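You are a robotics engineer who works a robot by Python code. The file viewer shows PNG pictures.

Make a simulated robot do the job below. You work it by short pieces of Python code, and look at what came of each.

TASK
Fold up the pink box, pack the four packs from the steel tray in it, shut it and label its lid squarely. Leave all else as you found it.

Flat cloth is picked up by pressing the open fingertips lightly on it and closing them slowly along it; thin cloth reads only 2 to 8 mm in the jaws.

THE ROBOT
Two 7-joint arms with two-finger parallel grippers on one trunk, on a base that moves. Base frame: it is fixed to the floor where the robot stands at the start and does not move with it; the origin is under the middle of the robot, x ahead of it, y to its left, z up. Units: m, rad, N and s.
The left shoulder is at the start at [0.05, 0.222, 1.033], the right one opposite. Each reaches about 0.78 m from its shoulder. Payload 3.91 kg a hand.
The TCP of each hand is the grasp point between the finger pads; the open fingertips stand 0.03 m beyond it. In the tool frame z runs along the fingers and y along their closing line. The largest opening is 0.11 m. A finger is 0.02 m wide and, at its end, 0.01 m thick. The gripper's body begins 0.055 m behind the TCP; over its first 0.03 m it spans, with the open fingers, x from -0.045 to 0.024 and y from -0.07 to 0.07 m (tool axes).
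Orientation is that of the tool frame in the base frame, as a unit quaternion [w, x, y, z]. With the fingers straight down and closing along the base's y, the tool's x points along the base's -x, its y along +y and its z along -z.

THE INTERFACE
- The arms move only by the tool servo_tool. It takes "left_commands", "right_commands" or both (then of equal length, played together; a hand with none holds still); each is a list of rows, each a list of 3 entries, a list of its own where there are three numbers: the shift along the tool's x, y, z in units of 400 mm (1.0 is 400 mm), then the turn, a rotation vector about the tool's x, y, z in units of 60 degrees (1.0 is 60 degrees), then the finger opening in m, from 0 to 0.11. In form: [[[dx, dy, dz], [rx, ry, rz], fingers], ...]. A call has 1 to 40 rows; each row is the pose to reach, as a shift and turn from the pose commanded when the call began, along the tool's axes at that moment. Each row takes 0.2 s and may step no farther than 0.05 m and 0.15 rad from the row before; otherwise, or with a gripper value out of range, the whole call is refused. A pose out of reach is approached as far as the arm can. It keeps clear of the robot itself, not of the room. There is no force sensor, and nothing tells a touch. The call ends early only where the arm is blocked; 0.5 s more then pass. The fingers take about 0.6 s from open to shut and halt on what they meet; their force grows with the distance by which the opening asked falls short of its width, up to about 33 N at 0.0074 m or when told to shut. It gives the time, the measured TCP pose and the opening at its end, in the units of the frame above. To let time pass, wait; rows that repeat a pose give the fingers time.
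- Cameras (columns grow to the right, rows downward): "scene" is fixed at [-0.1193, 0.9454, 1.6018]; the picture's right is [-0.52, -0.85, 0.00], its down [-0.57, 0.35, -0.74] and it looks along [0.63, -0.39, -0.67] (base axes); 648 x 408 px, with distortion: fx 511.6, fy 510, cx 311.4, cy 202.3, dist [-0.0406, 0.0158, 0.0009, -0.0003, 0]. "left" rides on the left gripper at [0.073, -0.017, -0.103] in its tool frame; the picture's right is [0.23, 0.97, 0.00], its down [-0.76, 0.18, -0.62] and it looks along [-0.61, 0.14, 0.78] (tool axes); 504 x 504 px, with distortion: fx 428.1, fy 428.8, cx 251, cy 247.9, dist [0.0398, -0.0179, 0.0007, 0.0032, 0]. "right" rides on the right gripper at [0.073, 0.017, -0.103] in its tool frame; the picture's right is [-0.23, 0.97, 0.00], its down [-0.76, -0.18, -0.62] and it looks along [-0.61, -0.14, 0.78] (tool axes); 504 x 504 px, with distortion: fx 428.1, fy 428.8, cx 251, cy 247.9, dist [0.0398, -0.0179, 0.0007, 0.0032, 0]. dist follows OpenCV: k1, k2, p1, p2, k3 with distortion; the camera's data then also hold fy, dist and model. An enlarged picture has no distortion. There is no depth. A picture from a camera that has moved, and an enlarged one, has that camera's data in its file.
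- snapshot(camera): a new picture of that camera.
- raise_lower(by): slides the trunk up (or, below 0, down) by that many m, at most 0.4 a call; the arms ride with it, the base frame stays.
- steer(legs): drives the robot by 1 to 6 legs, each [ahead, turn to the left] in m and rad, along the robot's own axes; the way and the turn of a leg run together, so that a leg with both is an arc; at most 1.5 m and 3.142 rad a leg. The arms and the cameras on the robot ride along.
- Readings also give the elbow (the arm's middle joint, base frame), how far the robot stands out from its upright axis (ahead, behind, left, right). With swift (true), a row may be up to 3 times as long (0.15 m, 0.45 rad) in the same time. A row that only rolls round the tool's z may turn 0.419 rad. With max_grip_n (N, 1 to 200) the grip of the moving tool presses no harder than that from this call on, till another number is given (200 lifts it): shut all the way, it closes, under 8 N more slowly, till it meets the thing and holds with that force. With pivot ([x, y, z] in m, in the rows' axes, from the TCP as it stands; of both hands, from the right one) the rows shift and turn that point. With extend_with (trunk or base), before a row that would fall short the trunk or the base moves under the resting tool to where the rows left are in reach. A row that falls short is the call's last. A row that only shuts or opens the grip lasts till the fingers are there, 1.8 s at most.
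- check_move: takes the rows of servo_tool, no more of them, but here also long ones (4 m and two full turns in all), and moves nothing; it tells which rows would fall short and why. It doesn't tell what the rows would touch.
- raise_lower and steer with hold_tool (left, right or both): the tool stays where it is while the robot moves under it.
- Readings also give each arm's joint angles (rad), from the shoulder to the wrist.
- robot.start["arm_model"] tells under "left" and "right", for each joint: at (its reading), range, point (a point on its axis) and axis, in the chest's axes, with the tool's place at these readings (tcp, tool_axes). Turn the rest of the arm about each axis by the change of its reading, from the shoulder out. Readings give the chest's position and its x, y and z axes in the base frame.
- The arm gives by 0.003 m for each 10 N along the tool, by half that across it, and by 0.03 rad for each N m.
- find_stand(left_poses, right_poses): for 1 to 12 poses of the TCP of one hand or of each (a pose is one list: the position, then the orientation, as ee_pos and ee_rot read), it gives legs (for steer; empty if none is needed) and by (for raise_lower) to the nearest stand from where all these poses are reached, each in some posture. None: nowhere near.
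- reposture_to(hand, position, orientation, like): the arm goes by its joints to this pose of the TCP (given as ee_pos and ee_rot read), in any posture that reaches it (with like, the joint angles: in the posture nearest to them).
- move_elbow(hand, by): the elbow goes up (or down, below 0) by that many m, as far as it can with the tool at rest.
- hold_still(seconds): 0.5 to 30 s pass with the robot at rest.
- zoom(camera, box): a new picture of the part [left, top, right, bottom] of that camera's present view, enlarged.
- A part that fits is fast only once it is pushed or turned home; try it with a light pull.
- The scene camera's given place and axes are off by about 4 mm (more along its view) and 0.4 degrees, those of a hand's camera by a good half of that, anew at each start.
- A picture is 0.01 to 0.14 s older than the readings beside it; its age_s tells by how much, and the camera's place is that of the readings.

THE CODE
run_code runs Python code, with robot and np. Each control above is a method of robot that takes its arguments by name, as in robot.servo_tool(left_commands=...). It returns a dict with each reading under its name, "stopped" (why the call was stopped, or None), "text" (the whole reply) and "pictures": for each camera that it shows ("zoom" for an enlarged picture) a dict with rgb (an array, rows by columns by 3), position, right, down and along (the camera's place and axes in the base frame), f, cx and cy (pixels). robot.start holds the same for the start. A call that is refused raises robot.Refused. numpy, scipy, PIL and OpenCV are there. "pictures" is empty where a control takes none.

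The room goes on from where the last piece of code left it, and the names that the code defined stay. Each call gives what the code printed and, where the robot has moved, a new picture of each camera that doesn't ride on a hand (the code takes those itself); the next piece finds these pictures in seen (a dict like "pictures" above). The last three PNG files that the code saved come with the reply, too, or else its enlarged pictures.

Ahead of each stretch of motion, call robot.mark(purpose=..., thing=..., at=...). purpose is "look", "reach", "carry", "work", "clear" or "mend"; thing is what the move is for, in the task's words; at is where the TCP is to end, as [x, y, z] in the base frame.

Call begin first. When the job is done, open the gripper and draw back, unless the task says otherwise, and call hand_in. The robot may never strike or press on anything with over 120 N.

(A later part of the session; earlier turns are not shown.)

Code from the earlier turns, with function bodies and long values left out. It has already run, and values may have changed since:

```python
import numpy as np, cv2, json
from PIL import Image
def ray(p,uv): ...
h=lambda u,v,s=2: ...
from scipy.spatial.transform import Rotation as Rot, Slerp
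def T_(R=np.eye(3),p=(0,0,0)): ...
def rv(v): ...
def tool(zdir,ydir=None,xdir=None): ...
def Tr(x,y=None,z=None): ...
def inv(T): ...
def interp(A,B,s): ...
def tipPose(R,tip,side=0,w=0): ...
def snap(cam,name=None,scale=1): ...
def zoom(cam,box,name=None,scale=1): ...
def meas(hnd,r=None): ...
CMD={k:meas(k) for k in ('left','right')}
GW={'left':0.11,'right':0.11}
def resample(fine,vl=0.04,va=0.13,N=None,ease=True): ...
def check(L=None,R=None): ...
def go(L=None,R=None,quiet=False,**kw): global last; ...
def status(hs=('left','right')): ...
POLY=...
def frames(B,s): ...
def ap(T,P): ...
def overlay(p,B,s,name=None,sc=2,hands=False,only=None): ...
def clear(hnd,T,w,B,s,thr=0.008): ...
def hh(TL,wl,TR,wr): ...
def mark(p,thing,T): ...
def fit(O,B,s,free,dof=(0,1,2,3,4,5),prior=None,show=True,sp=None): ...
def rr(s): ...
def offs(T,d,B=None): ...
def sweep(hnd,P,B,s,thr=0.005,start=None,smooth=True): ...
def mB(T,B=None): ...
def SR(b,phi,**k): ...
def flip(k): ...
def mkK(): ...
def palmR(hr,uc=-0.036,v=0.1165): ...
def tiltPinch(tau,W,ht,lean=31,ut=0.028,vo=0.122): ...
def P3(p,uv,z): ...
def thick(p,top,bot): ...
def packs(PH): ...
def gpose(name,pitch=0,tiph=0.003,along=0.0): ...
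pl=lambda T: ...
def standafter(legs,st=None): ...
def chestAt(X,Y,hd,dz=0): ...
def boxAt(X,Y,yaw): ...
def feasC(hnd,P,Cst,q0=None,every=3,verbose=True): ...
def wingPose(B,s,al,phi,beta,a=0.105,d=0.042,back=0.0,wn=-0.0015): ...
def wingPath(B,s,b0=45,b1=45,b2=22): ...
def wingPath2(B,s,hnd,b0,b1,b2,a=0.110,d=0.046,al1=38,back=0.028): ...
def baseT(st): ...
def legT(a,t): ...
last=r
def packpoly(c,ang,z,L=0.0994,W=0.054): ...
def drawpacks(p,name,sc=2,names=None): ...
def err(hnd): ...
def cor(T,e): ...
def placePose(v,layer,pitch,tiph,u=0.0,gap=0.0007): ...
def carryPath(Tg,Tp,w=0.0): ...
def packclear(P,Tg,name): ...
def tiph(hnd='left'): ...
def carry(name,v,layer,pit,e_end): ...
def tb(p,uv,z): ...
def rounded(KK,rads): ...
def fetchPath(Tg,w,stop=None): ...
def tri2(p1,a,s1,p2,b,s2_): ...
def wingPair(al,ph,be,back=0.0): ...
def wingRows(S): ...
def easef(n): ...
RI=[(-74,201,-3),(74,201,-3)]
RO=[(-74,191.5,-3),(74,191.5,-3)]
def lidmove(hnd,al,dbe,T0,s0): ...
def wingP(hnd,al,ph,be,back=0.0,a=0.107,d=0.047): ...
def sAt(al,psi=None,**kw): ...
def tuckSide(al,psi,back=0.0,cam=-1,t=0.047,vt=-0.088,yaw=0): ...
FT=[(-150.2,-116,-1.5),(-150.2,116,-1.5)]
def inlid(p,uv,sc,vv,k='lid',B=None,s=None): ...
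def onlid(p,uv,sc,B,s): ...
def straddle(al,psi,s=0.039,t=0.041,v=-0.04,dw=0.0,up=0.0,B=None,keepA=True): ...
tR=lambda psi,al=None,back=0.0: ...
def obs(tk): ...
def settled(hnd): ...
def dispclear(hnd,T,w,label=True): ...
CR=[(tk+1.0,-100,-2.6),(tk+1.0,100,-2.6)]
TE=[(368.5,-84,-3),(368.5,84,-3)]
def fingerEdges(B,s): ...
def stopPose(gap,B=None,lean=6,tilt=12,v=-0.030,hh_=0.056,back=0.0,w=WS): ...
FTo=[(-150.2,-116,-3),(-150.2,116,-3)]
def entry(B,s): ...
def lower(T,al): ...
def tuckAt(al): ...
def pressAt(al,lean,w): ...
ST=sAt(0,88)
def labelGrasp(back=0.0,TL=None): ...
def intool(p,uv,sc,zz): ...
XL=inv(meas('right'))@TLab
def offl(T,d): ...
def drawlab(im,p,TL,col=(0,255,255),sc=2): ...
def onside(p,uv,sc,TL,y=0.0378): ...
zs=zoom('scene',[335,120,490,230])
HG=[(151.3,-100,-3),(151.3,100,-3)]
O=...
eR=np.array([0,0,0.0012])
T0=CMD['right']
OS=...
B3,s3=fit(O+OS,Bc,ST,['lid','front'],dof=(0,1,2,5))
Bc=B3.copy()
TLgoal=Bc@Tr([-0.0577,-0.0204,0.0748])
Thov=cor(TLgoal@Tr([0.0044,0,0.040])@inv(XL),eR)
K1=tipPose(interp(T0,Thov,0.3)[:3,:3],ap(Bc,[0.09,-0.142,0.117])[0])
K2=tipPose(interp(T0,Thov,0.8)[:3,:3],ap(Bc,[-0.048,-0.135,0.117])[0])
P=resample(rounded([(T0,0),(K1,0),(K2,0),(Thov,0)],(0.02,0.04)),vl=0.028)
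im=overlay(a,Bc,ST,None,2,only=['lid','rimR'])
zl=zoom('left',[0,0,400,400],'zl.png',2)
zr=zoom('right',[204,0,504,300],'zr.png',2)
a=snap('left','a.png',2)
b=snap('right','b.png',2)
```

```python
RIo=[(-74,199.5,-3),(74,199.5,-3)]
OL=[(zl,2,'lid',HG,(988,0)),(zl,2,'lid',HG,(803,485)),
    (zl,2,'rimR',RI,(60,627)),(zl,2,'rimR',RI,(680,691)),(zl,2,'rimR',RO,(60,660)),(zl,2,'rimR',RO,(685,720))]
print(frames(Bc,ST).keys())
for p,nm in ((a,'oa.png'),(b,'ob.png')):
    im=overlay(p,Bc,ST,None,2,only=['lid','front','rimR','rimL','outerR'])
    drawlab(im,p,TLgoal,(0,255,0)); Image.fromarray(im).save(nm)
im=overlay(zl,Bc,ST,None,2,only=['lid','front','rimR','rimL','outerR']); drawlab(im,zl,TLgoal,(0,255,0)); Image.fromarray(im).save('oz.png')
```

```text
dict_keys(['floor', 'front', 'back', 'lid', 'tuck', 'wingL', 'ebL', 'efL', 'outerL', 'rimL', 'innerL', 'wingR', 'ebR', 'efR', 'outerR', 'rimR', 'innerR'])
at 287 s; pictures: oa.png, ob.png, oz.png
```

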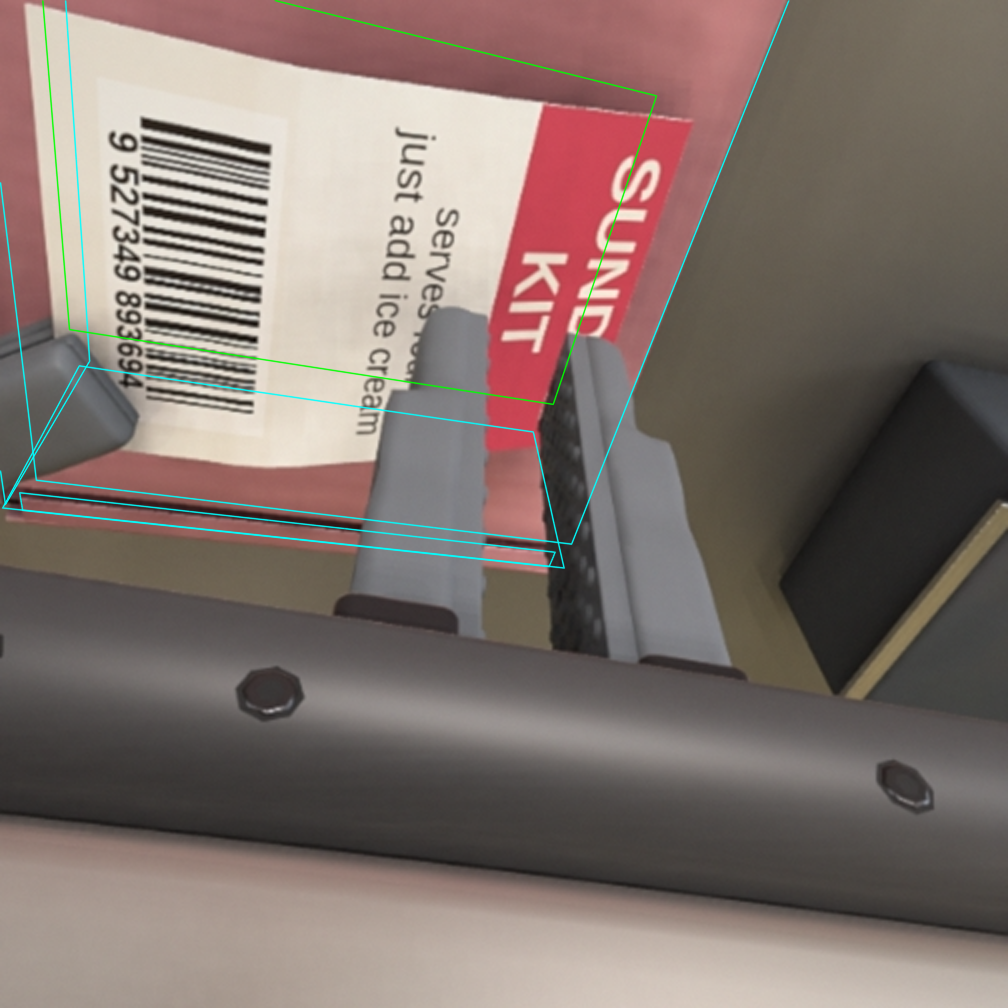

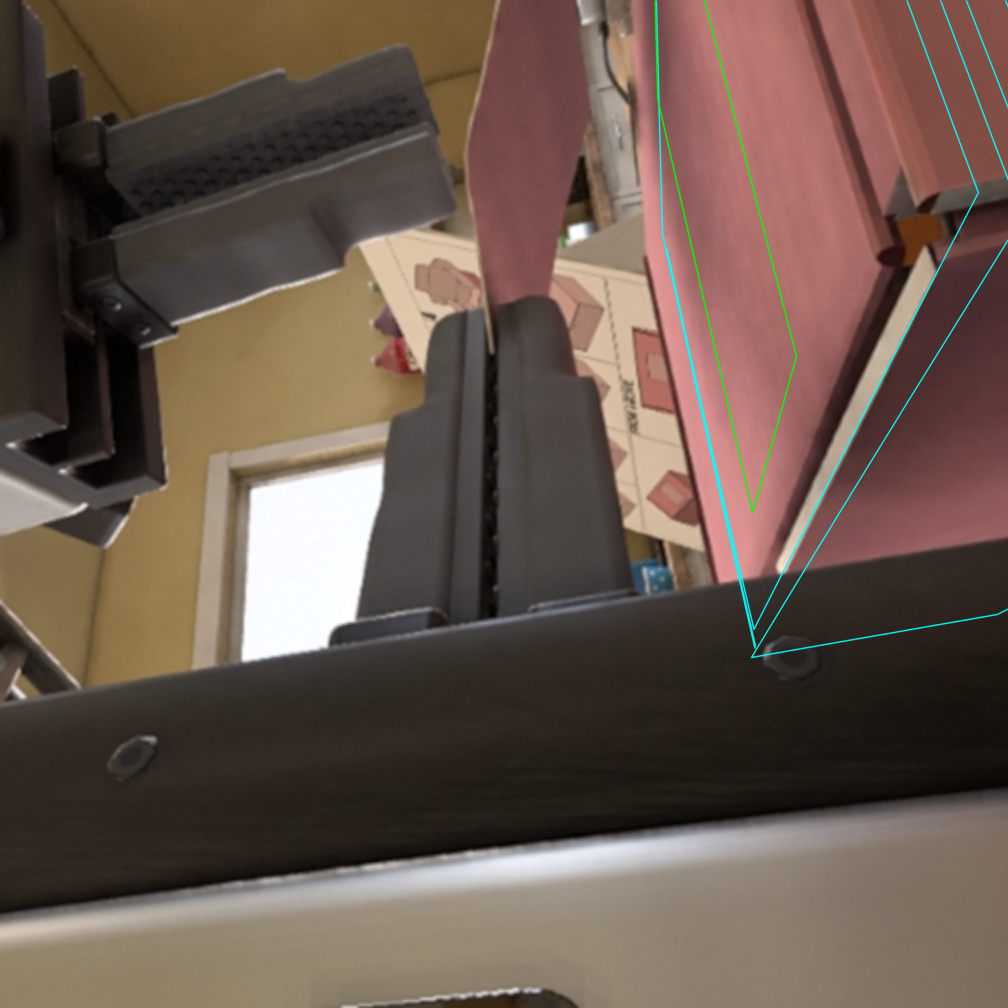

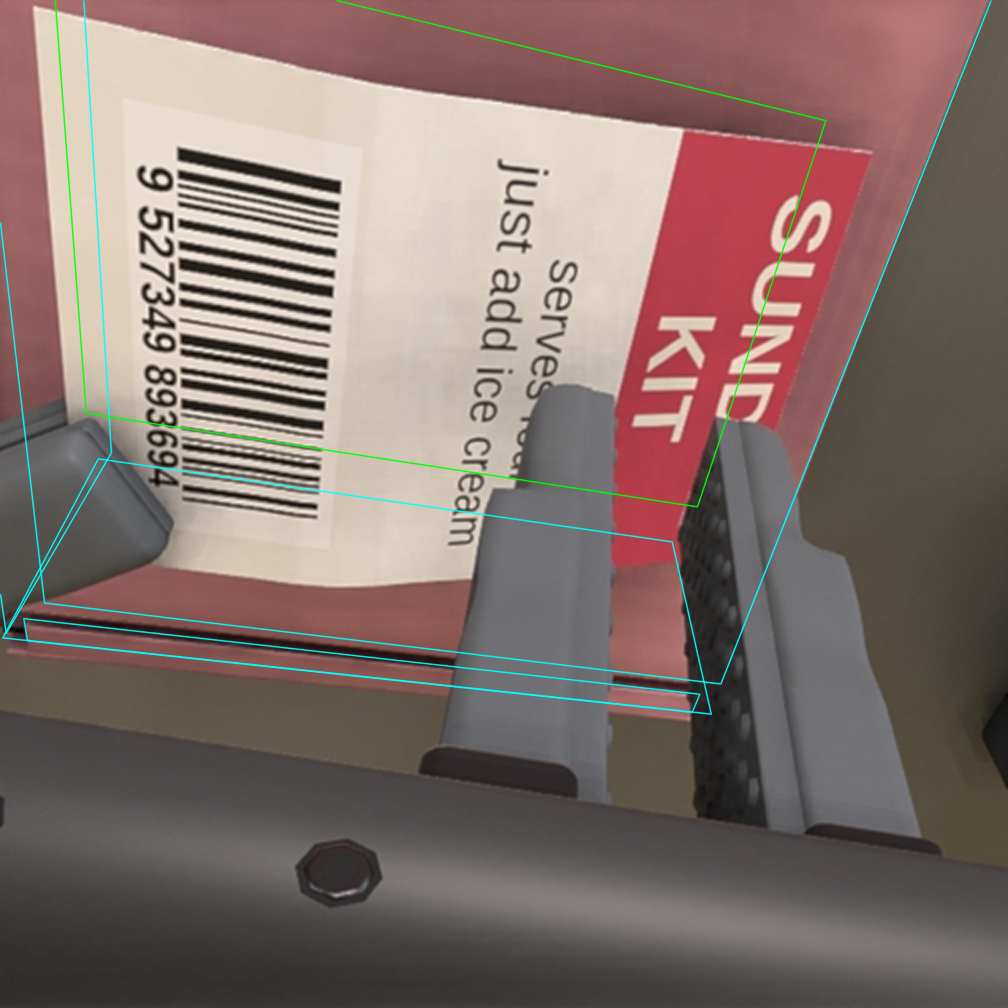

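```python
zr1=zoom('right',[380,0,504,124+20],'zr1.png',2)
zl1=zoom('left',[0,200,110,310],'zl1.png',2)
Image.fromarray(zr['rgb']).resize((1008,1008),Image.LANCZOS).save('zr.png')
print(zr1['rgb'].shape, zl1['rgb'].shape)
```

```text
(504, 504, 3) (504, 504, 3)
at 287 s; pictures: zr1.png, zl1.png, zr.png
```

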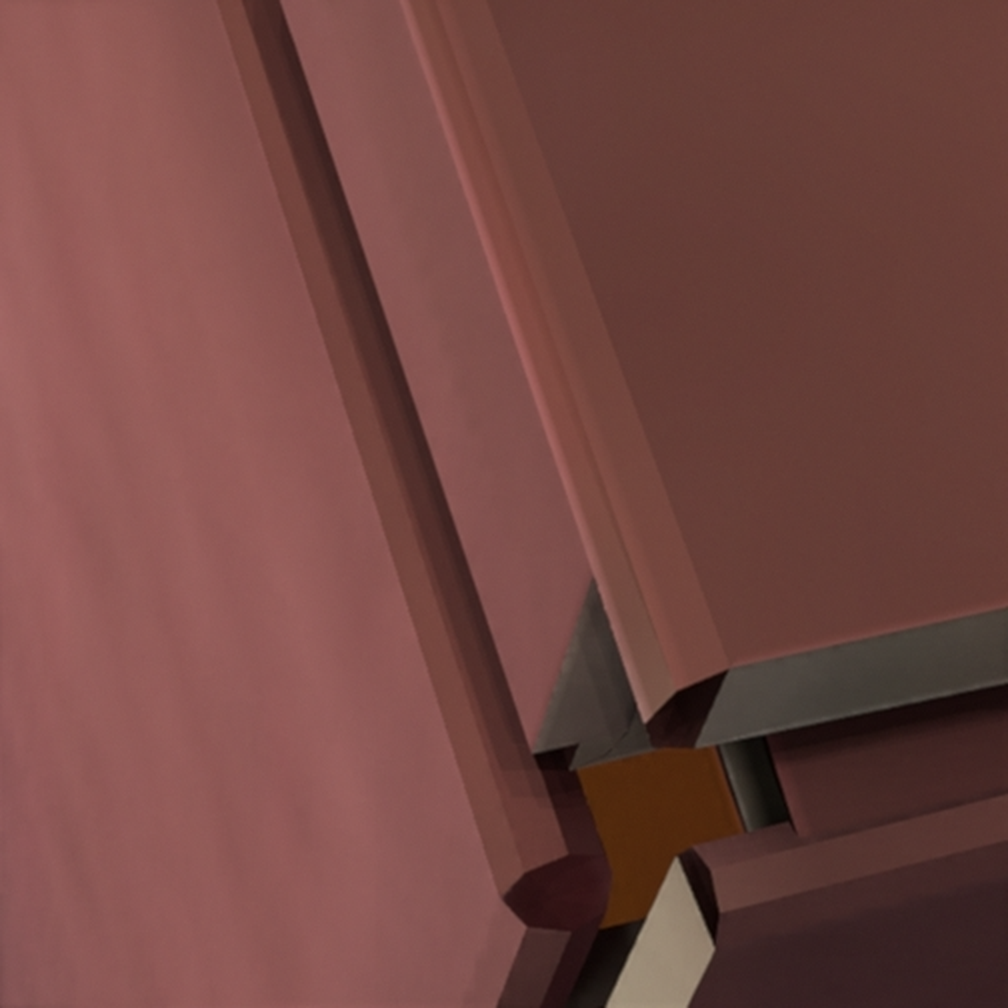

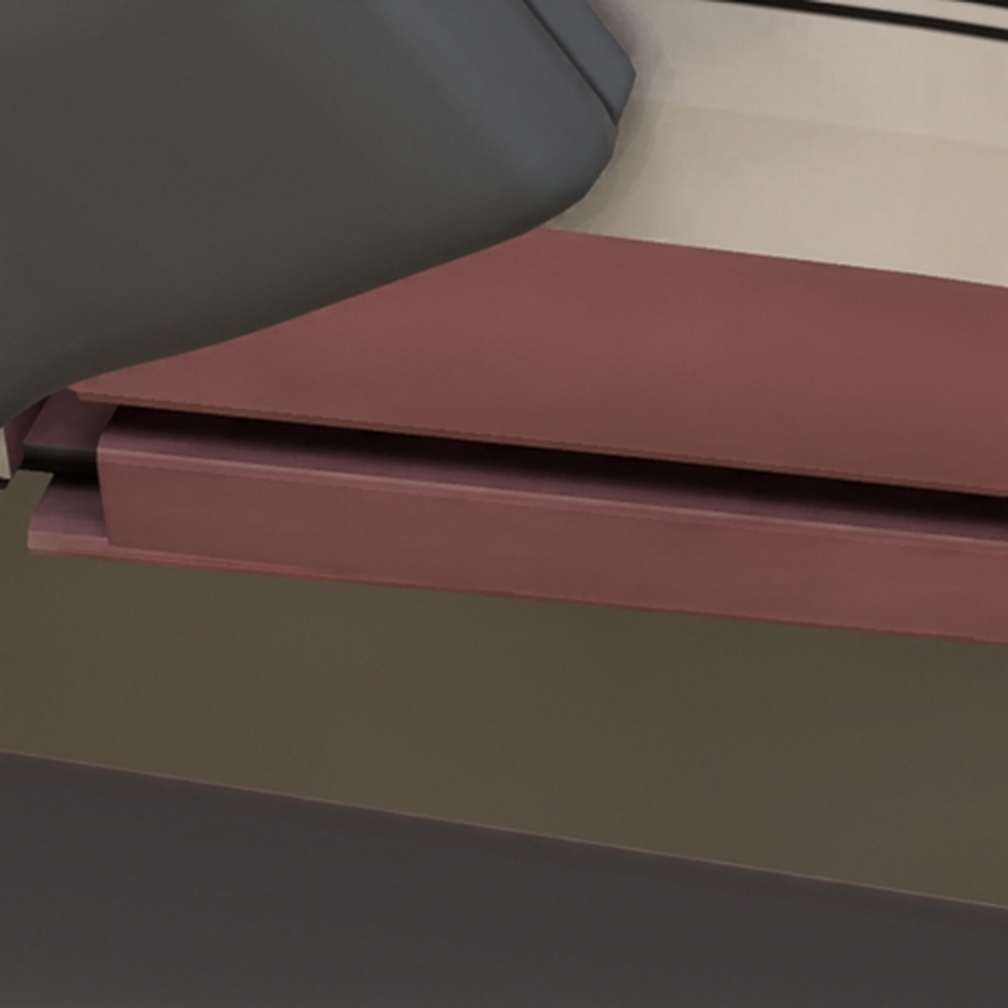

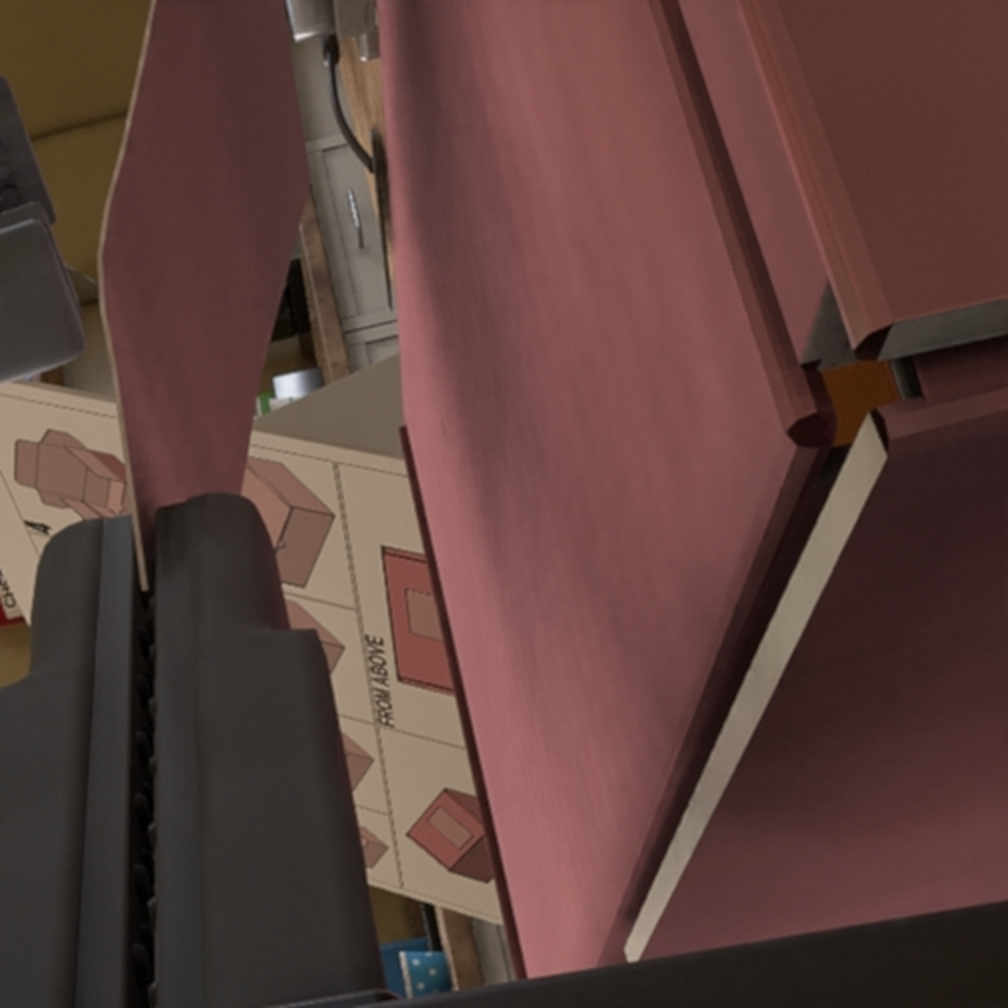

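```python
def onh(p,uv,hh_,sc=2,B=None):
    B=Bc if B is None else B
    Fi=inv(B); o,v=ray(p,h(*uv,sc)); o=ap(Fi,o)[0]; v=Fi[:3,:3]@v; return (o+v*(hh_/1000-o[2])/v[2])*1000
def dirn(p,A,B_,hh_,nm):
    P,Q=onh(p,A,hh_),onh(p,B_,hh_); d=Q-P; an=(np.degrees(np.arctan2(d[1],d[0]))+45)%90-45
    print(nm,P.round(1)[:2],Q.round(1)[:2],'angle %.2f'%an,'len %.1f'%np.linalg.norm(d))
H0=78
dirn(zl,(988,0),(803,485),H0,'L hinge')
dirn(zl,(60,627),(680,691),H0,'L rim inner')
dirn(zl,(60,660),(685,720),H0,'L rim outer')
dirn(zl1,(98,448),(1008,546),H0,'L1 rim inner')
dirn(zl1,(110,560),(1008,645),H0,'L1 rim outer')
dirn(zl1,(80,400),(1008,496),H0,'L1 lid edge')
dirn(zl,(34,8),(66,400),H0+41,'label near edge')
dirn(zl,(872,153),(775,432),H0+16,'label far edge')
dirn(zl,(34,8),(300,70),H0+41,'label left edge seg 1')
dirn(zl,(160,566),(300,585),H0+41,'label right edge seg 1')
dirn(zl,(178,149),(184,502),H0+41,'barcode near')
dirn(zr,(875,430),(633,950),H0,'R front wall mid')
dirn(zr,(886,455),(640,958),H0,'R front wall outer')
dirn(zr1,(217,0),(503,897),H0,'R lid edge')
dirn(zr1,(283,0),(533,753),H0,'R rim inner')
dirn(zr1,(487,0),(728,668),H0,'R outer')
for nm,pl,pr in (('rim inner front',(98,448),(533,753)),('outer fold front',(28,535),(690,712)),('lid cyl',(75,395),(555,893))):
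    P,d=tri2(zl1,pl,2,zr1,pr,2); print(nm,(ap(inv(Bc),P)[0]*1000).round(1),'miss %.1f'%(d*1000))
TLn=meas('right')@XL; print('label by right hand',((inv(Bc)@TLn)[:3,3]*1000).round(1),np.degrees(Rot.from_matrix((inv(Bc)@TLn)[:3,:3]).as_rotvec()).round(2))
```

```text
L hinge [74.7 39.5] [ 75.9 -47.6] angle 0.82 len 87.0
L rim inner [ -64.7 -107.3] [  66.4 -105.8] angle 0.64 len 131.2
L rim outer [ -65.4 -116.4] [  70.1 -114.7] angle 0.72 len 135.5
L1 rim inner [ -71.1 -108. ] [ -22.4 -107.8] angle 0.23 len 48.7
L1 rim outer [ -71.2 -116.4] [ -22.1 -115.7] angle 0.84 len 49.1
L1 lid edge [ -71.7 -104.6] [ -22.6 -103.9] angle 0.78 len 49.1
label near edge [-46.6  18.5] [-46.8 -29.4] angle -0.27 len 47.9
label far edge [59.5 18.5] [ 60.2 -29. ] angle 0.95 len 47.5
label left edge seg 1 [-46.6  18.5] [-18.9  18.4] angle -0.19 len 27.7
label right edge seg 1 [-35.6 -55.7] [-15.1 -56. ] angle -0.82 len 20.5
barcode near [-32.1   6.7] [-32.  -43.4] angle 0.14 len 50.1
R front wall mid [ -78.7 -115.5] [-79.4 -25.1] angle 0.48 len 90.4
R front wall outer [ -80.  -115.7] [-80.9 -28.1] angle 0.60 len 87.6
R lid edge [ -44.9 -105.7] [ -72.5 -106. ] angle 0.63 len 27.7
R rim inner [ -49.5 -109.9] [ -71.7 -110.3] angle 0.97 len 22.2
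R outer [ -60.5 -119.8] [ -76.9 -120. ] angle 0.76 len 16.4
rim inner front [ -71.  -108.7   77.4] miss 0.6
outer fold front [ -75.4 -116.1   77.2] miss 0.6
lid cyl [ -72.4 -105.4   76.7] miss 0.0
label by right hand [-51.1 -17.1 116.3] [-0.03  0.11 -0.12]
at 287 s; pictures: none, as the robot has not moved
```

```python
Bold=Bc.copy()
Bc=Bold@T_(rv(np.array([0,0,np.radians(0.7)])),[-0.0002,0.0043,0.0039])
TLgoal=Bc@Tr([-0.0577,-0.0204,0.0748])
def boxp(T,d=(0,0,0)): return (ap(inv(Bc)@T,np.array(d,float))[0]*1000).round(1)
print('label now',boxp(meas('right')@XL),'left tips',boxp(meas('left'),(0,0,0.03)),'cmd',boxp(CMD['left'],(0,0,0.03)))
print(np.round((inv(Bc)@meas('left'))[:3,:3],3)); status()
```

```text
label now [-51.2 -20.7 112.4] left tips [ 30.2 -23.3 123.8] cmd [ 31.7 -24.5 124.8]
[[ 0.001  0.994  0.105]
 [ 1.    -0.001  0.001]
 [ 0.001  0.105 -0.994]]
left t=286.8 err mm (table axes) [-1.4  1.4 -1. ] rot deg [ 0.1 -0.  -0.2] w 0.0126 q [ 1.85 -0.01 -1.69  0.94  1.78 -1.58 -0.58] chest z 1.1406
right t=286.8 err mm (table axes) [2.6 3.  2.7] rot deg [-0.   0.1 -0.1] w 0.0007 q [ 1.04  0.92 -1.51  2.28 -0.55 -0.76  0.1 ] chest z 1.1406
at 287 s; pictures: none, as the robot has not moved
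```

```python
TLc=CMD['right']@XL   # commanded label frame
Mloc=inv(Bc)@meas('right')@XL
def labcmd(u,hgt,pitch,e):
    T=Bc@T_(rv(np.array([0,np.radians(pitch),0])),[u-0.0012,-0.0204+0.001,0.0743+hgt])@inv(XL)
    return cor(T,e)
eR=err('right'); eL=err('left')
k1=labcmd(-0.0533,0.0265,0,eR); k2=labcmd(-0.0543,0.019,7,eR)
Rrows=resample(rounded([(CMD['right'],GW['right']),(k1,GW['right']),(k2,GW['right'])],[0.004]),N=6)
RL=Bc[:3,:3]@tool([0.05,0,-1],ydir=[1,0,0])
Lh=cor(tipPose(RL,ap(Bc,np.array([0.0383,-0.0204,0.0743+0.020]))[0]),eL*[1,1,0])
Lrows=[(interp(CMD['left'],Lh,s),0.012) for s in easef(6)]
for (TL_,wl),(TR_,wr) in zip(Lrows,Rrows):
    Tm=Tr(eR)@TR_
    print(boxp(Tm@XL),boxp(TL_,(0,0,.03)),'hh %.0f'%(hh(TL_,wl,Tm,0.001)*1000),clear('right',Tm,0.001,Bc,ST,0.006))
print(GW); check(Lrows,Rrows)
```

```text
[-52.5 -20.2 107.9] [ 32.5 -24.3 121.8] hh 54 []
[-54.4 -19.5 100.7] [ 34.2 -23.7 115.7] hh 58 []
[-54.8 -19.4  98. ] [ 35.8 -23.1 109.6] hh 58 []
[-55.1 -19.4  96.1] [ 37.4 -22.5 103.4] hh 59 []
[-55.4 -19.4  94.2] [ 39.  -21.9  97.3] hh 60 ['fing+1/tuck 6']
[-55.5 -19.4  93.3] [ 39.8 -21.6  94.3] hh 60 ['fing+1/lid 6', 'fing+1/tuck 5']
{'left': np.float64(0.012), 'right': np.float64(0.0)}
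every row is in reach
at 287 s; pictures: scene
```

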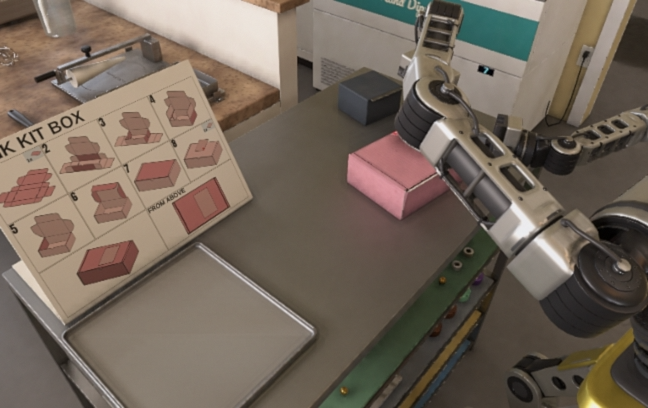

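```python
mark('carry','label',k2)
go(Lrows,Rrows)
print('label',boxp(meas('right')@XL),np.degrees(Rot.from_matrix((inv(Bc)@meas('right')@XL)[:3,:3]).as_rotvec()).round(2),'left tips',boxp(meas('left'),(0,0,.03)))
a=snap('left'); b=snap('right','b.png',2)
im=cv2.resize(a['rgb'],None,fx=2,fy=2,interpolation=cv2.INTER_CUBIC); drawlab(im,a,TLgoal,(0,255,0)); Image.fromarray(im).save('a.png')
```

```text
left t=288.5 err mm (table axes) [-0.2  1.3 -0.9] rot deg [-0.   0.4 -0.3] w 0.0126 q [ 1.8  -0.04 -1.73  0.82  1.82 -1.57 -0.67] chest z 1.1401
right t=288.5 err mm (table axes) [0.4 1.3 0.9] rot deg [-0.  -0.3 -0.1] w 0.0007 q [ 1.06  0.93 -1.53  2.3  -0.42 -0.74  0.08] chest z 1.1401
label [-57.4 -21.4  91.6] [ 0.03  6.7  -0.11] left tips [ 39.3 -20.4  93.4]
at 288 s; pictures: scene, b.png, a.png
```

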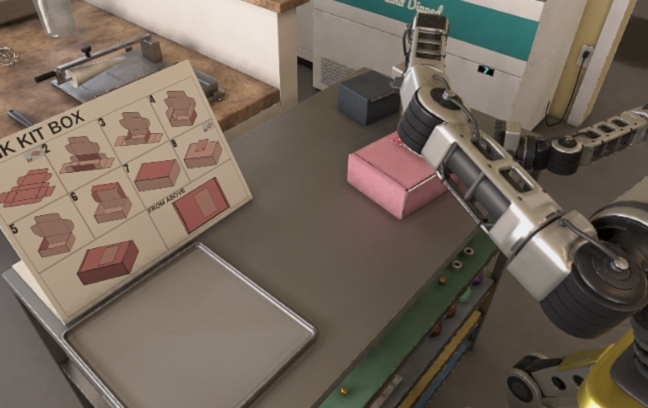

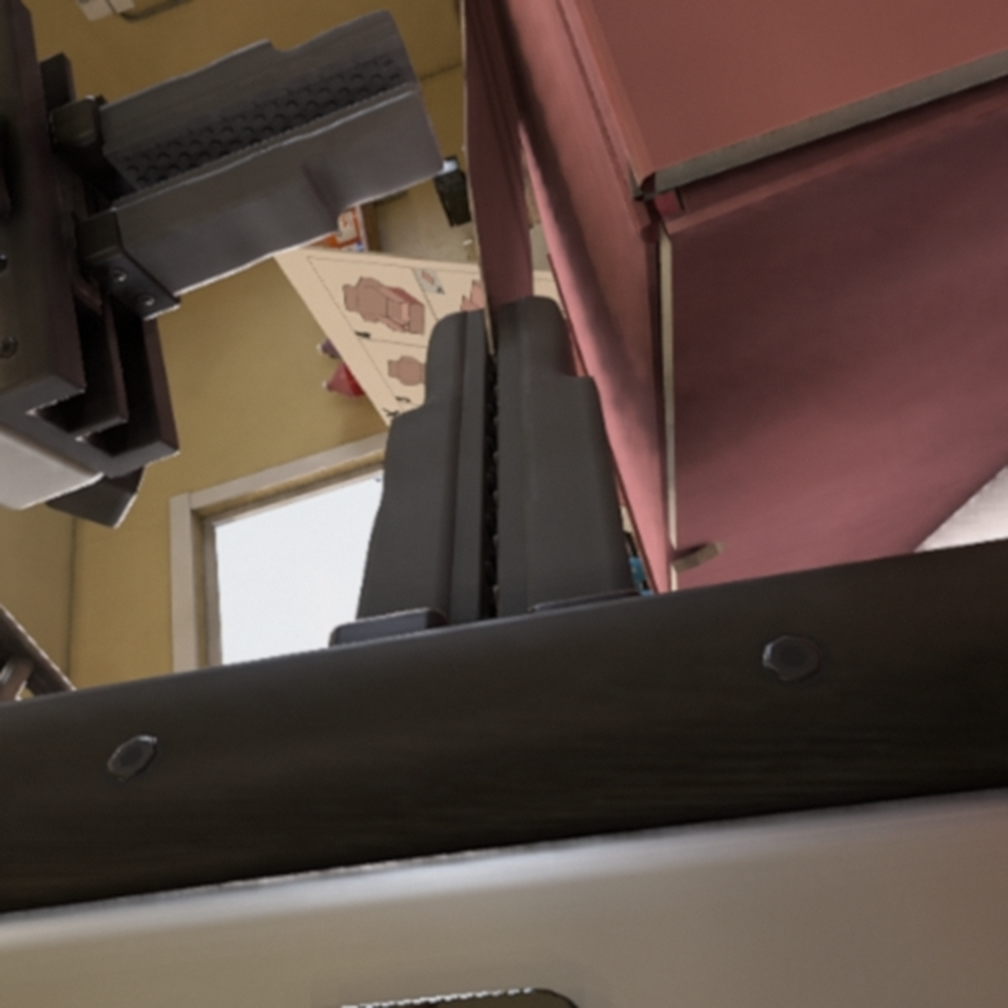

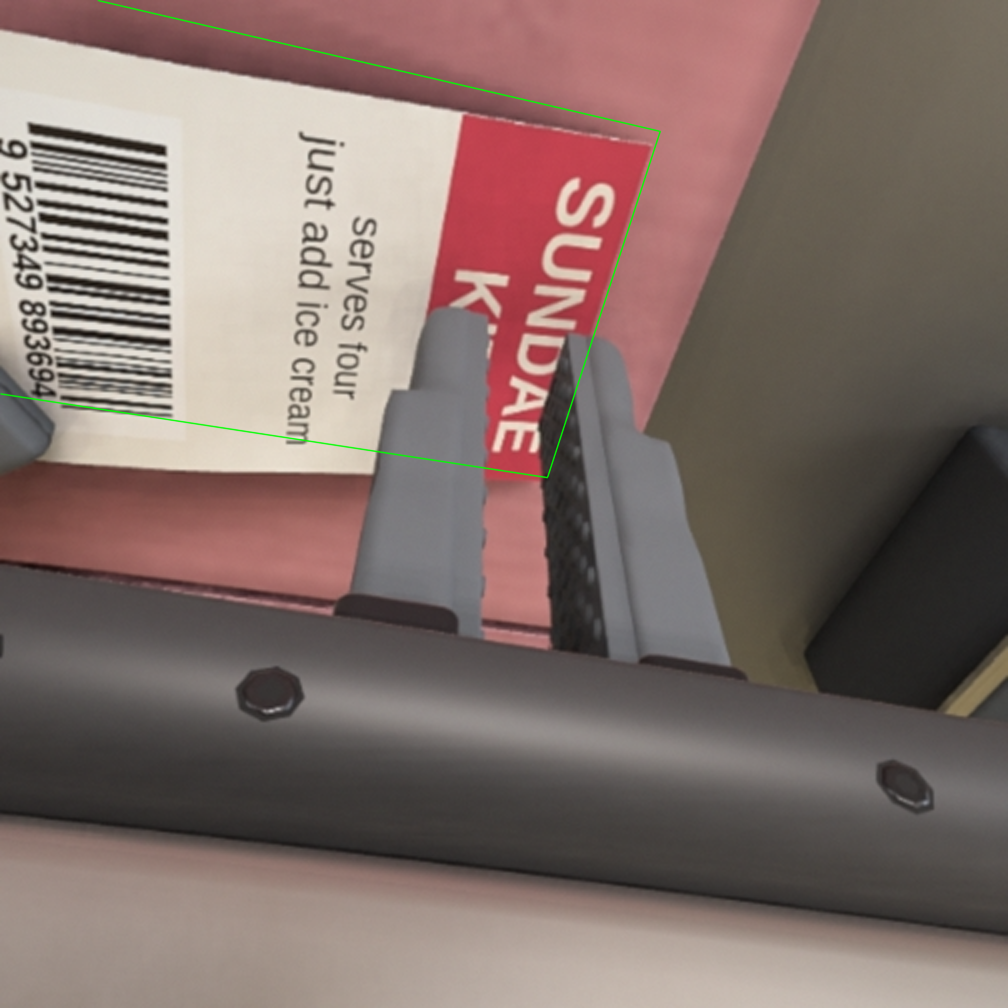

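```python
eL=err('left')
Lp=cor(tipPose(RL,ap(Bc,np.array([0.0388,-0.0204,0.0728]))[0]),eL*[1,1,0])
Lrows=[(interp(CMD['left'],Lp,s),0.012) for s in (0.3,0.62,0.85,1.0)]
Rf_=offs(CMD['right'],[0.001,0,0.0005])
Rrows=[(interp(CMD['right'],Rf_,s),0.0) for s in (0.0,0.3,0.8,1.0)]
mark('work','label',Lp)
go(Lrows,Rrows)
print('label',boxp(meas('right')@XL),'left tips',boxp(meas('left'),(0,0,.03)),'cmd',boxp(CMD['left'],(0,0,.03)))
a=snap('left'); b=snap('right','b.png',2)
im=cv2.resize(a['rgb'],None,fx=2,fy=2,interpolation=cv2.INTER_CUBIC); drawlab(im,a,TLgoal,(0,255,0)); Image.fromarray(im).save('a.png')
```

```text
left t=289.6 err mm (table axes) [-0.9  1.1  1.2] rot deg [-0.   0.4 -0.3] w 0.0126 q [ 1.76 -0.03 -1.74  0.86  1.79 -1.54 -0.65] chest z 1.1401
right t=289.6 err mm (table axes) [-0.4  2.2  0.3] rot deg [ 0.1 -0.4 -0.1] w 0.0007 q [ 1.06  0.93 -1.53  2.3  -0.42 -0.74  0.08] chest z 1.1401
label [-57.3 -20.7  91.6] left tips [ 37.9 -20.7  74. ] cmd [ 39.2 -21.6  72.8]
at 290 s; pictures: scene, b.png, a.png
```

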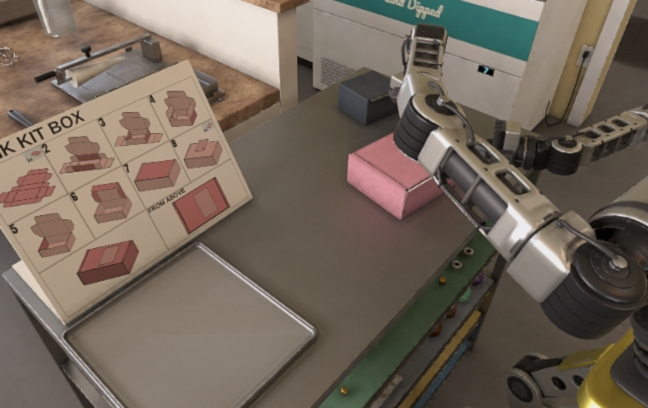

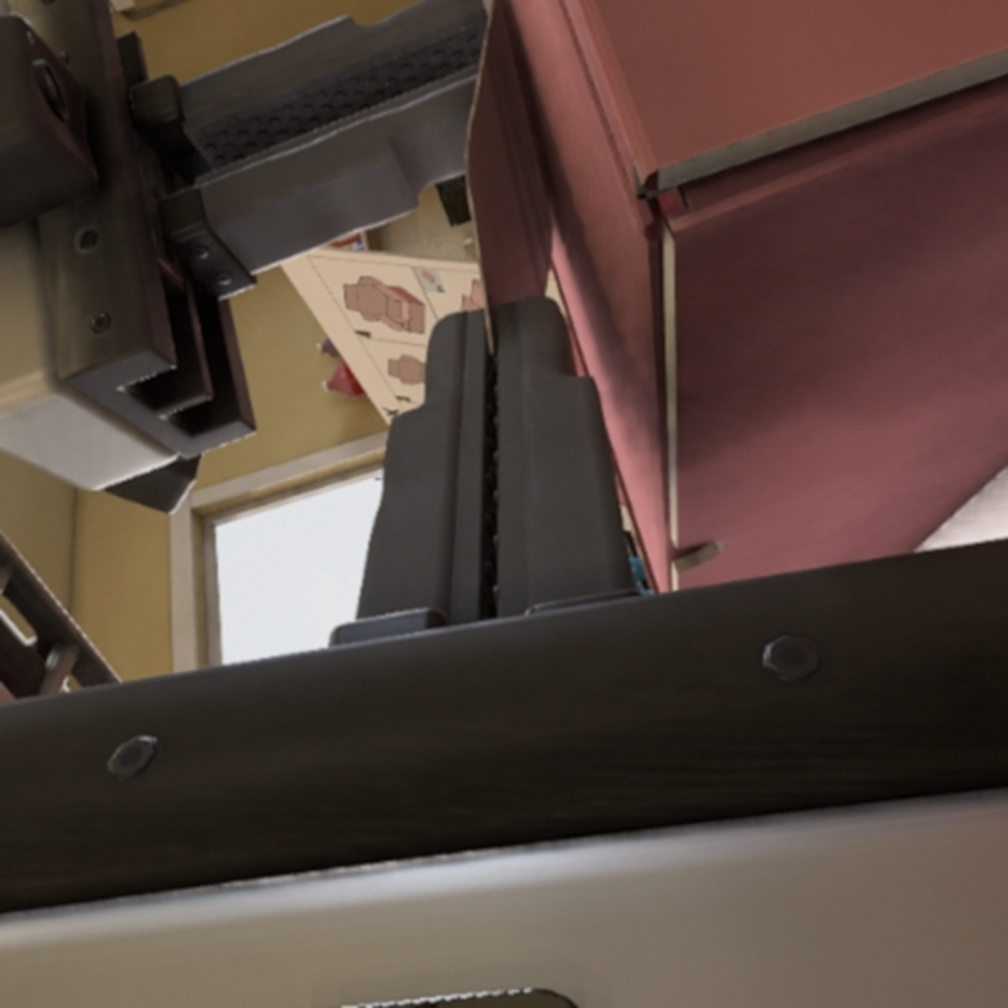

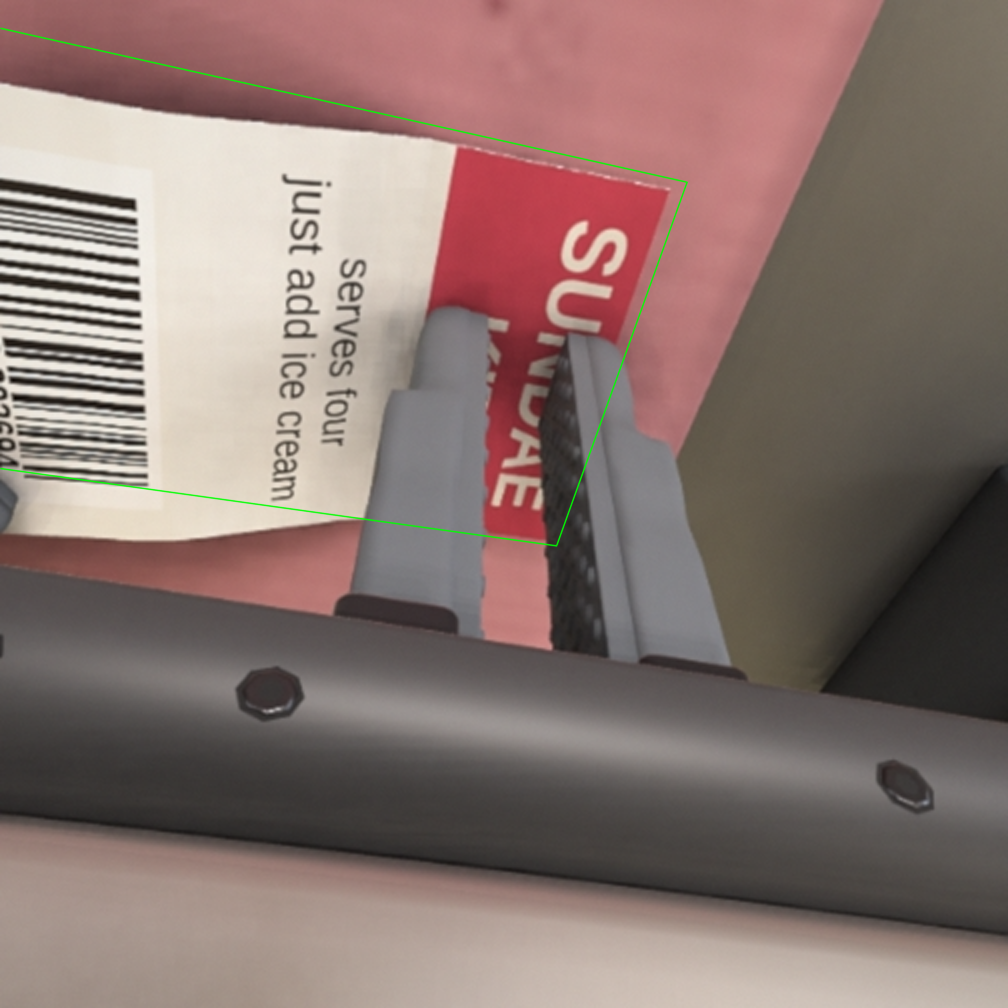

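```python
C0=CMD['right']
r1=offs(C0,[0,0,0.003])
r2=r1@Tr([0,0,-0.034])
Rend=Bc[:3,:3]@rv(np.array([0,0,np.radians(33)]))@rv(np.array([0,np.radians(22),0]))@rv(np.array([0,0,np.radians(-33)]))@inv(XL)[:3,:3]
r3=tipPose(Rend,ap(Bc,np.array([-0.115,-0.135,0.165]))[0])
Rrows=[(r1,0.006),(r1@Tr([0,0,-0.006]),0.006)]+resample(rounded([(r1@Tr([0,0,-0.006]),0.006),(r2,0.006),(r3,0.08)],[0.012]),vl=0.025)
for T,w in Rrows: print(boxp(T,(0,0,.03)),round(w,3),clear('right',T,w,Bc,ST,0.008),dispclear('right',T,w) if False else '')
check(None,Rrows)
```

```text
[-45.8 -43.7  93.2] 0.006 ['fing+1/front 6', 'tip+1/lid 6', 'fing+1/lid 4', 'fing+1/tuck 3'] 
[-50.8 -47.   93.8] 0.006 ['fing+1/front 6', 'tip+1/lid 7', 'fing+1/lid 5', 'tip+1/tuck 8', 'fing+1/tuck 3'] 
[-60.4 -53.3  95. ] 0.006 ['fing+1/front 6', 'tip+1/tuck 8', 'fing+1/tuck 6'] 
[-76.7 -67.3 101.6] 0.011 [] 
[-85.2 -82.2 115.5] 0.027 [] 
[-93.7 -97.2 129.6] 0.042 [] 
[-102.1 -112.3  143.7] 0.057 [] 
[-110.7 -127.4  157.9] 0.072 [] 
[-115. -135.  165.] 0.08 [] 
right hand would fall short: row 6, 7, 8, 9 (row 6: joint 4 at its end (1 is at the shoulder); short by 0.017 m and 0.035 rad; the last pose is in reach with the trunk moved by -0.1 m; with extend_with the robot looks for a place from which the rows are in reach)
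at 290 s; pictures: scene
```

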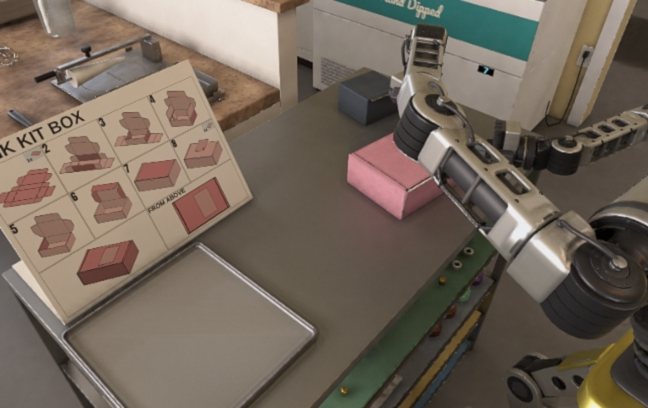

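```python
def Rhead(hd,pt):
    R0=inv(XL)[:3,:3]
    return Bc[:3,:3]@rv(np.array([0,0,np.radians(hd)]))@rv(np.array([0,np.radians(pt),0]))@rv(np.array([0,0,np.radians(-33)]))@R0
print(boxp(T_(np.eye(3),last['right_elbow'])) if 'right_elbow' in last else [k for k in last])
for tip,hd,pt in (((-0.07,-0.20,0.15),52,15),((-0.06,-0.21,0.15),58,18)):
    r3=tipPose(Rhead(hd,pt),ap(Bc,np.array(tip))[0])
    r2=r1@Tr([0,0,-0.030])
    Rrows=[(r1,0.006),(r1@Tr([0,0,-0.006]),0.006)]+resample(rounded([(r1@Tr([0,0,-0.006]),0.006),(r2,0.006),(r3,0.07)],[0.010]),vl=0.028)
    for T,w in Rrows: print(boxp(T,(0,0,.03)),round(w,3),clear('right',T,w,Bc,ST,0.008),dispclear('right',T,w,False))
    check(None,Rrows)
```

```text
[-313.8 -436.   146.1]
[-45.8 -43.7  93.2] 0.006 ['fing+1/front 6', 'tip+1/lid 6', 'fing+1/lid 4', 'fing+1/tuck 3'] {}
[-50.8 -47.   93.8] 0.006 ['fing+1/front 6', 'tip+1/lid 7', 'fing+1/lid 5', 'tip+1/tuck 8', 'fing+1/tuck 3'] {}
[-61.5 -54.   95.1] 0.006 ['fing+1/front 6', 'tip+1/tuck 8', 'fing+1/tuck 7'] {}
[-70.5 -74.4 101.8] 0.013 [] {}
[-70.3 -97.1 110.6] 0.023 [] {}
[ -70.1 -119.8  119.4] 0.033 [] {}
[ -70.  -142.6  128.1] 0.044 [] {}
[ -70.  -165.5  136.9] 0.054 [] {}
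[ -70.  -188.5  145.6] 0.065 [] {}
[ -70. -200.  150.] 0.07 [] {}
every row is in reach
[-45.8 -43.7  93.2] 0.006 ['fing+1/front 6', 'tip+1/lid 6', 'fing+1/lid 4', 'fing+1/tuck 3'] {}
[-50.8 -47.   93.8] 0.006 ['fing+1/front 6', 'tip+1/lid 7', 'fing+1/lid 5', 'tip+1/tuck 8', 'fing+1/tuck 3'] {}
[-62.2 -54.5  95.2] 0.006 ['fing+1/front 6', 'tip+1/tuck 8', 'fing+1/tuck 8'] {}
[-69.3 -76.7 102.3] 0.013 [] {}
[ -67.4 -100.6  111. ] 0.024 [] {}
[ -65.6 -124.6  119.7] 0.034 [] {}
[ -63.8 -148.8  128.4] 0.044 [] {}
[ -62.2 -173.2  137. ] 0.055 [] {}
[ -60.7 -197.7  145.7] 0.065 [] {}
[ -60. -210.  150.] 0.07 [] {}
every row is in reach
at 290 s; pictures: scene
```

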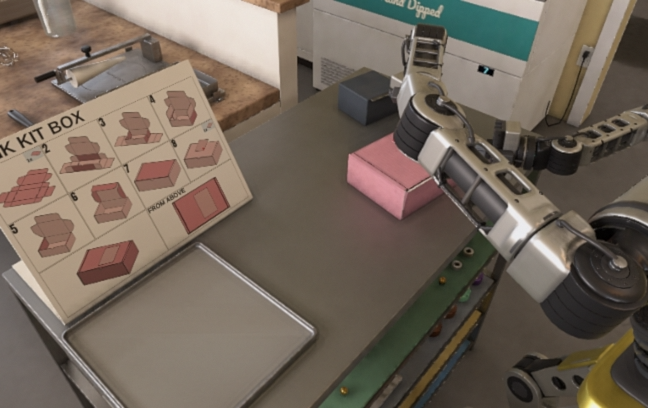

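```python
r3=tipPose(Rhead(51,15),ap(Bc,np.array([-0.07,-0.20,0.15]))[0])
r2=r1@Tr([0,0,-0.032]); rs=r1@Tr([0,0,-0.002])
Rrows=[(r1,0.006),(rs,0.006)]+resample(rounded([(rs,0.006),(r2,0.006),(r3,0.07)],[0.009]),vl=0.026)
for T,w in Rrows: print(boxp(T,(0,0,.03)),round(w,3))
r=check(None,Rrows)
assert 'every row' in r['text']
mark('clear','label',r3)
go(None,Rrows)
a=snap('left'); b=snap('right','b.png',2)
im=cv2.resize(a['rgb'],None,fx=2,fy=2,interpolation=cv2.INTER_CUBIC); drawlab(im,a,TLgoal,(0,255,0)); Image.fromarray(im).save('a.png')
status(['left'])
```

```text
[-45.8 -43.7  93.2] 0.006
[-47.4 -44.8  93.4] 0.006
[-57.1 -51.1  94.6] 0.006
[-72.1 -66.7  98.6] 0.009
[-71.8 -87.  106.5] 0.018
[ -71.3 -107.4  114.4] 0.027
[ -71.  -127.9  122.4] 0.037
[ -70.6 -148.4  130.3] 0.046
[ -70.3 -169.   138.2] 0.056
[ -70.1 -189.6  146.1] 0.065
[ -70. -200.  150.] 0.07
every row is in reach
right t=292.4 err mm (table axes) [-0.9 -0.2 -0.5] rot deg [ 0.2 -0.3  0. ] w 0.0699 q [ 2.43  1.5  -2.58  2.13 -0.36  0.34  0.26] chest z 1.1416
left t=292.4 err mm (table axes) [-0.9  1.   1.4] rot deg [-0.   0.4 -0.3] w 0.0126 q [ 1.76 -0.03 -1.74  0.86  1.79 -1.53 -0.65] chest z 1.1416
at 292 s; pictures: scene, b.png, a.png
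```

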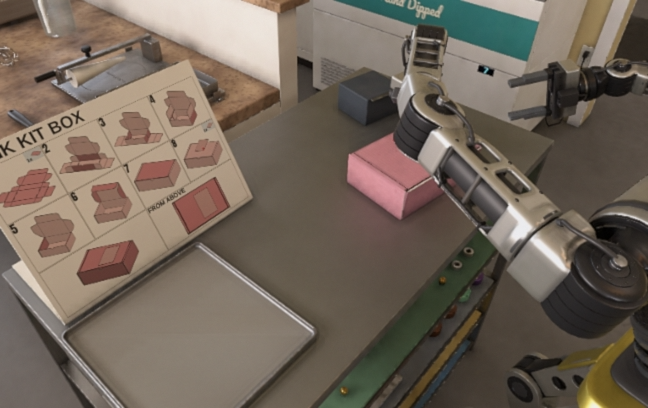

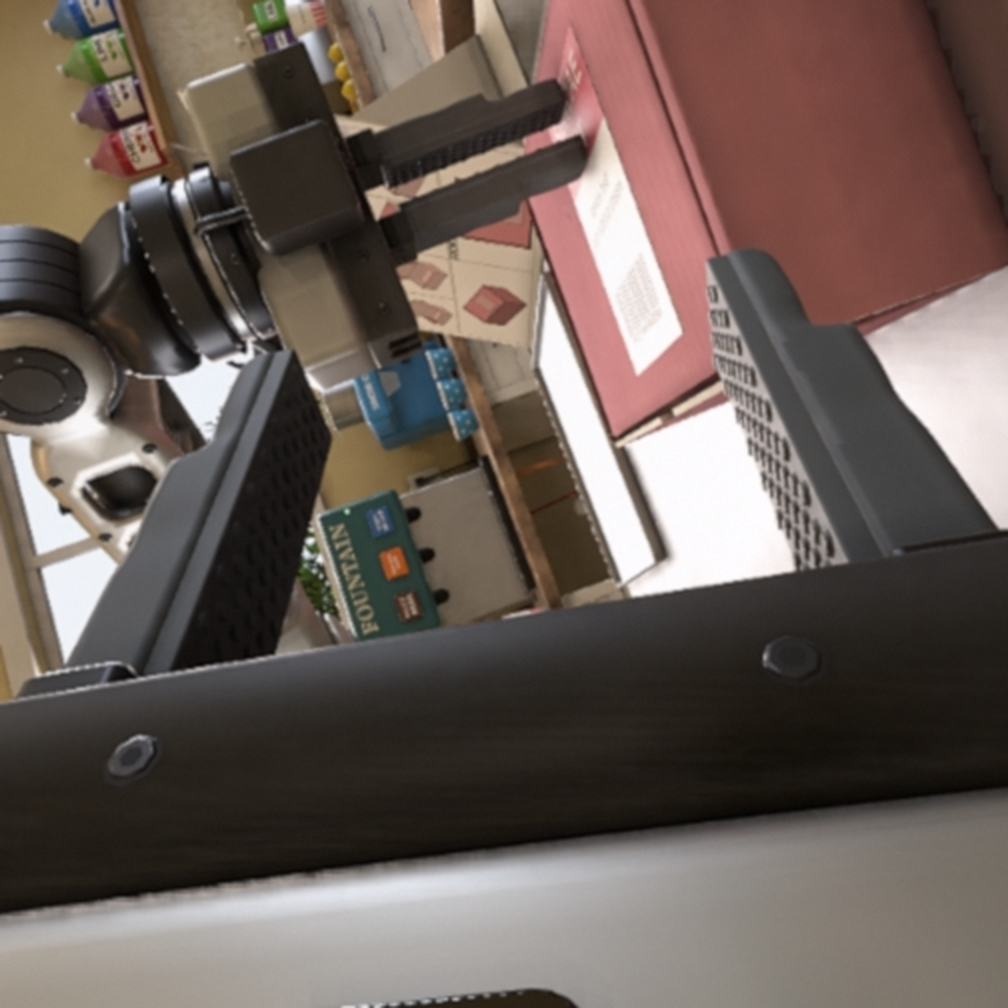

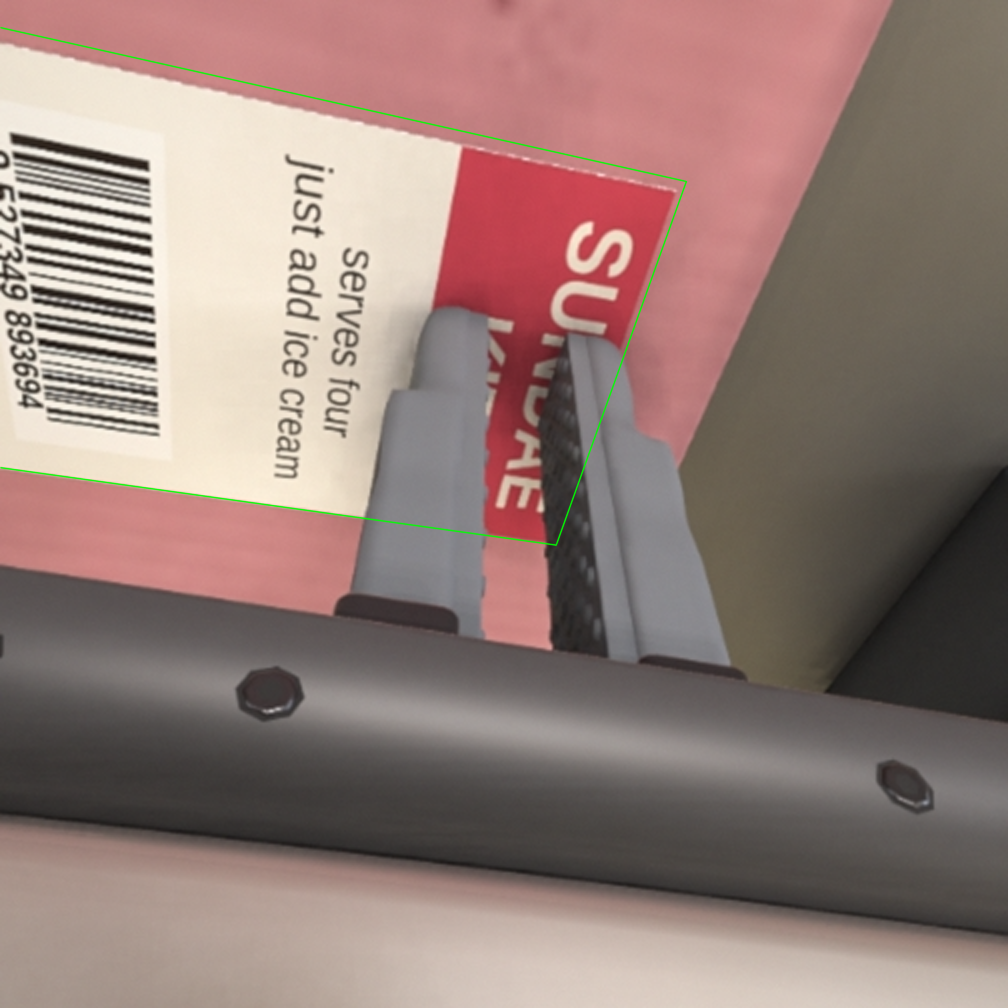

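```python
def dab(u,hh_,lift=0.088):
    C=CMD['left']; p0=boxp(C,(0,0,.03))/1000
    tp=lambda u_,h_: tipPose(RL,ap(Bc,np.array([u_,p0[1],h_]))[0])
    u0=p0[0]
    return [(tp(u0,0.081),0.012),(tp(u0*0.75+u*0.25,lift),0.012),(tp(u0*0.25+u*0.75,lift),0.012),(tp(u,0.083),0.012),(tp(u,0.076),0.012),(tp(u,hh_),0.012)]
Lrows=dab(0.0005,0.0718)
r=check(Lrows); assert 'every row' in r['text']
mark('work','label',Lrows[-1][0])
go(Lrows)
print('left tips',boxp(meas('left'),(0,0,.03)),'cmd',boxp(CMD['left'],(0,0,.03)))
a=snap('left'); b=snap('right'); zb=zoom('right',[240,0,480,240],'b.png',2)
im=cv2.resize(a['rgb'],None,fx=2,fy=2,interpolation=cv2.INTER_CUBIC); drawlab(im,a,TLgoal,(0,255,0)); Image.fromarray(im).save('a.png')
```

```text
every row is in reach
left t=293.9 err mm (table axes) [-0.2  1.7  1.8] rot deg [-0.1  0.2 -0.4] w 0.0126 q [ 1.78  0.07 -1.72  1.13  1.77 -1.52 -0.48] chest z 1.1417
left tips [ -0.1 -20.   73.6] cmd [  0.5 -21.6  71.8]
at 294 s; pictures: scene, b.png, a.png
```

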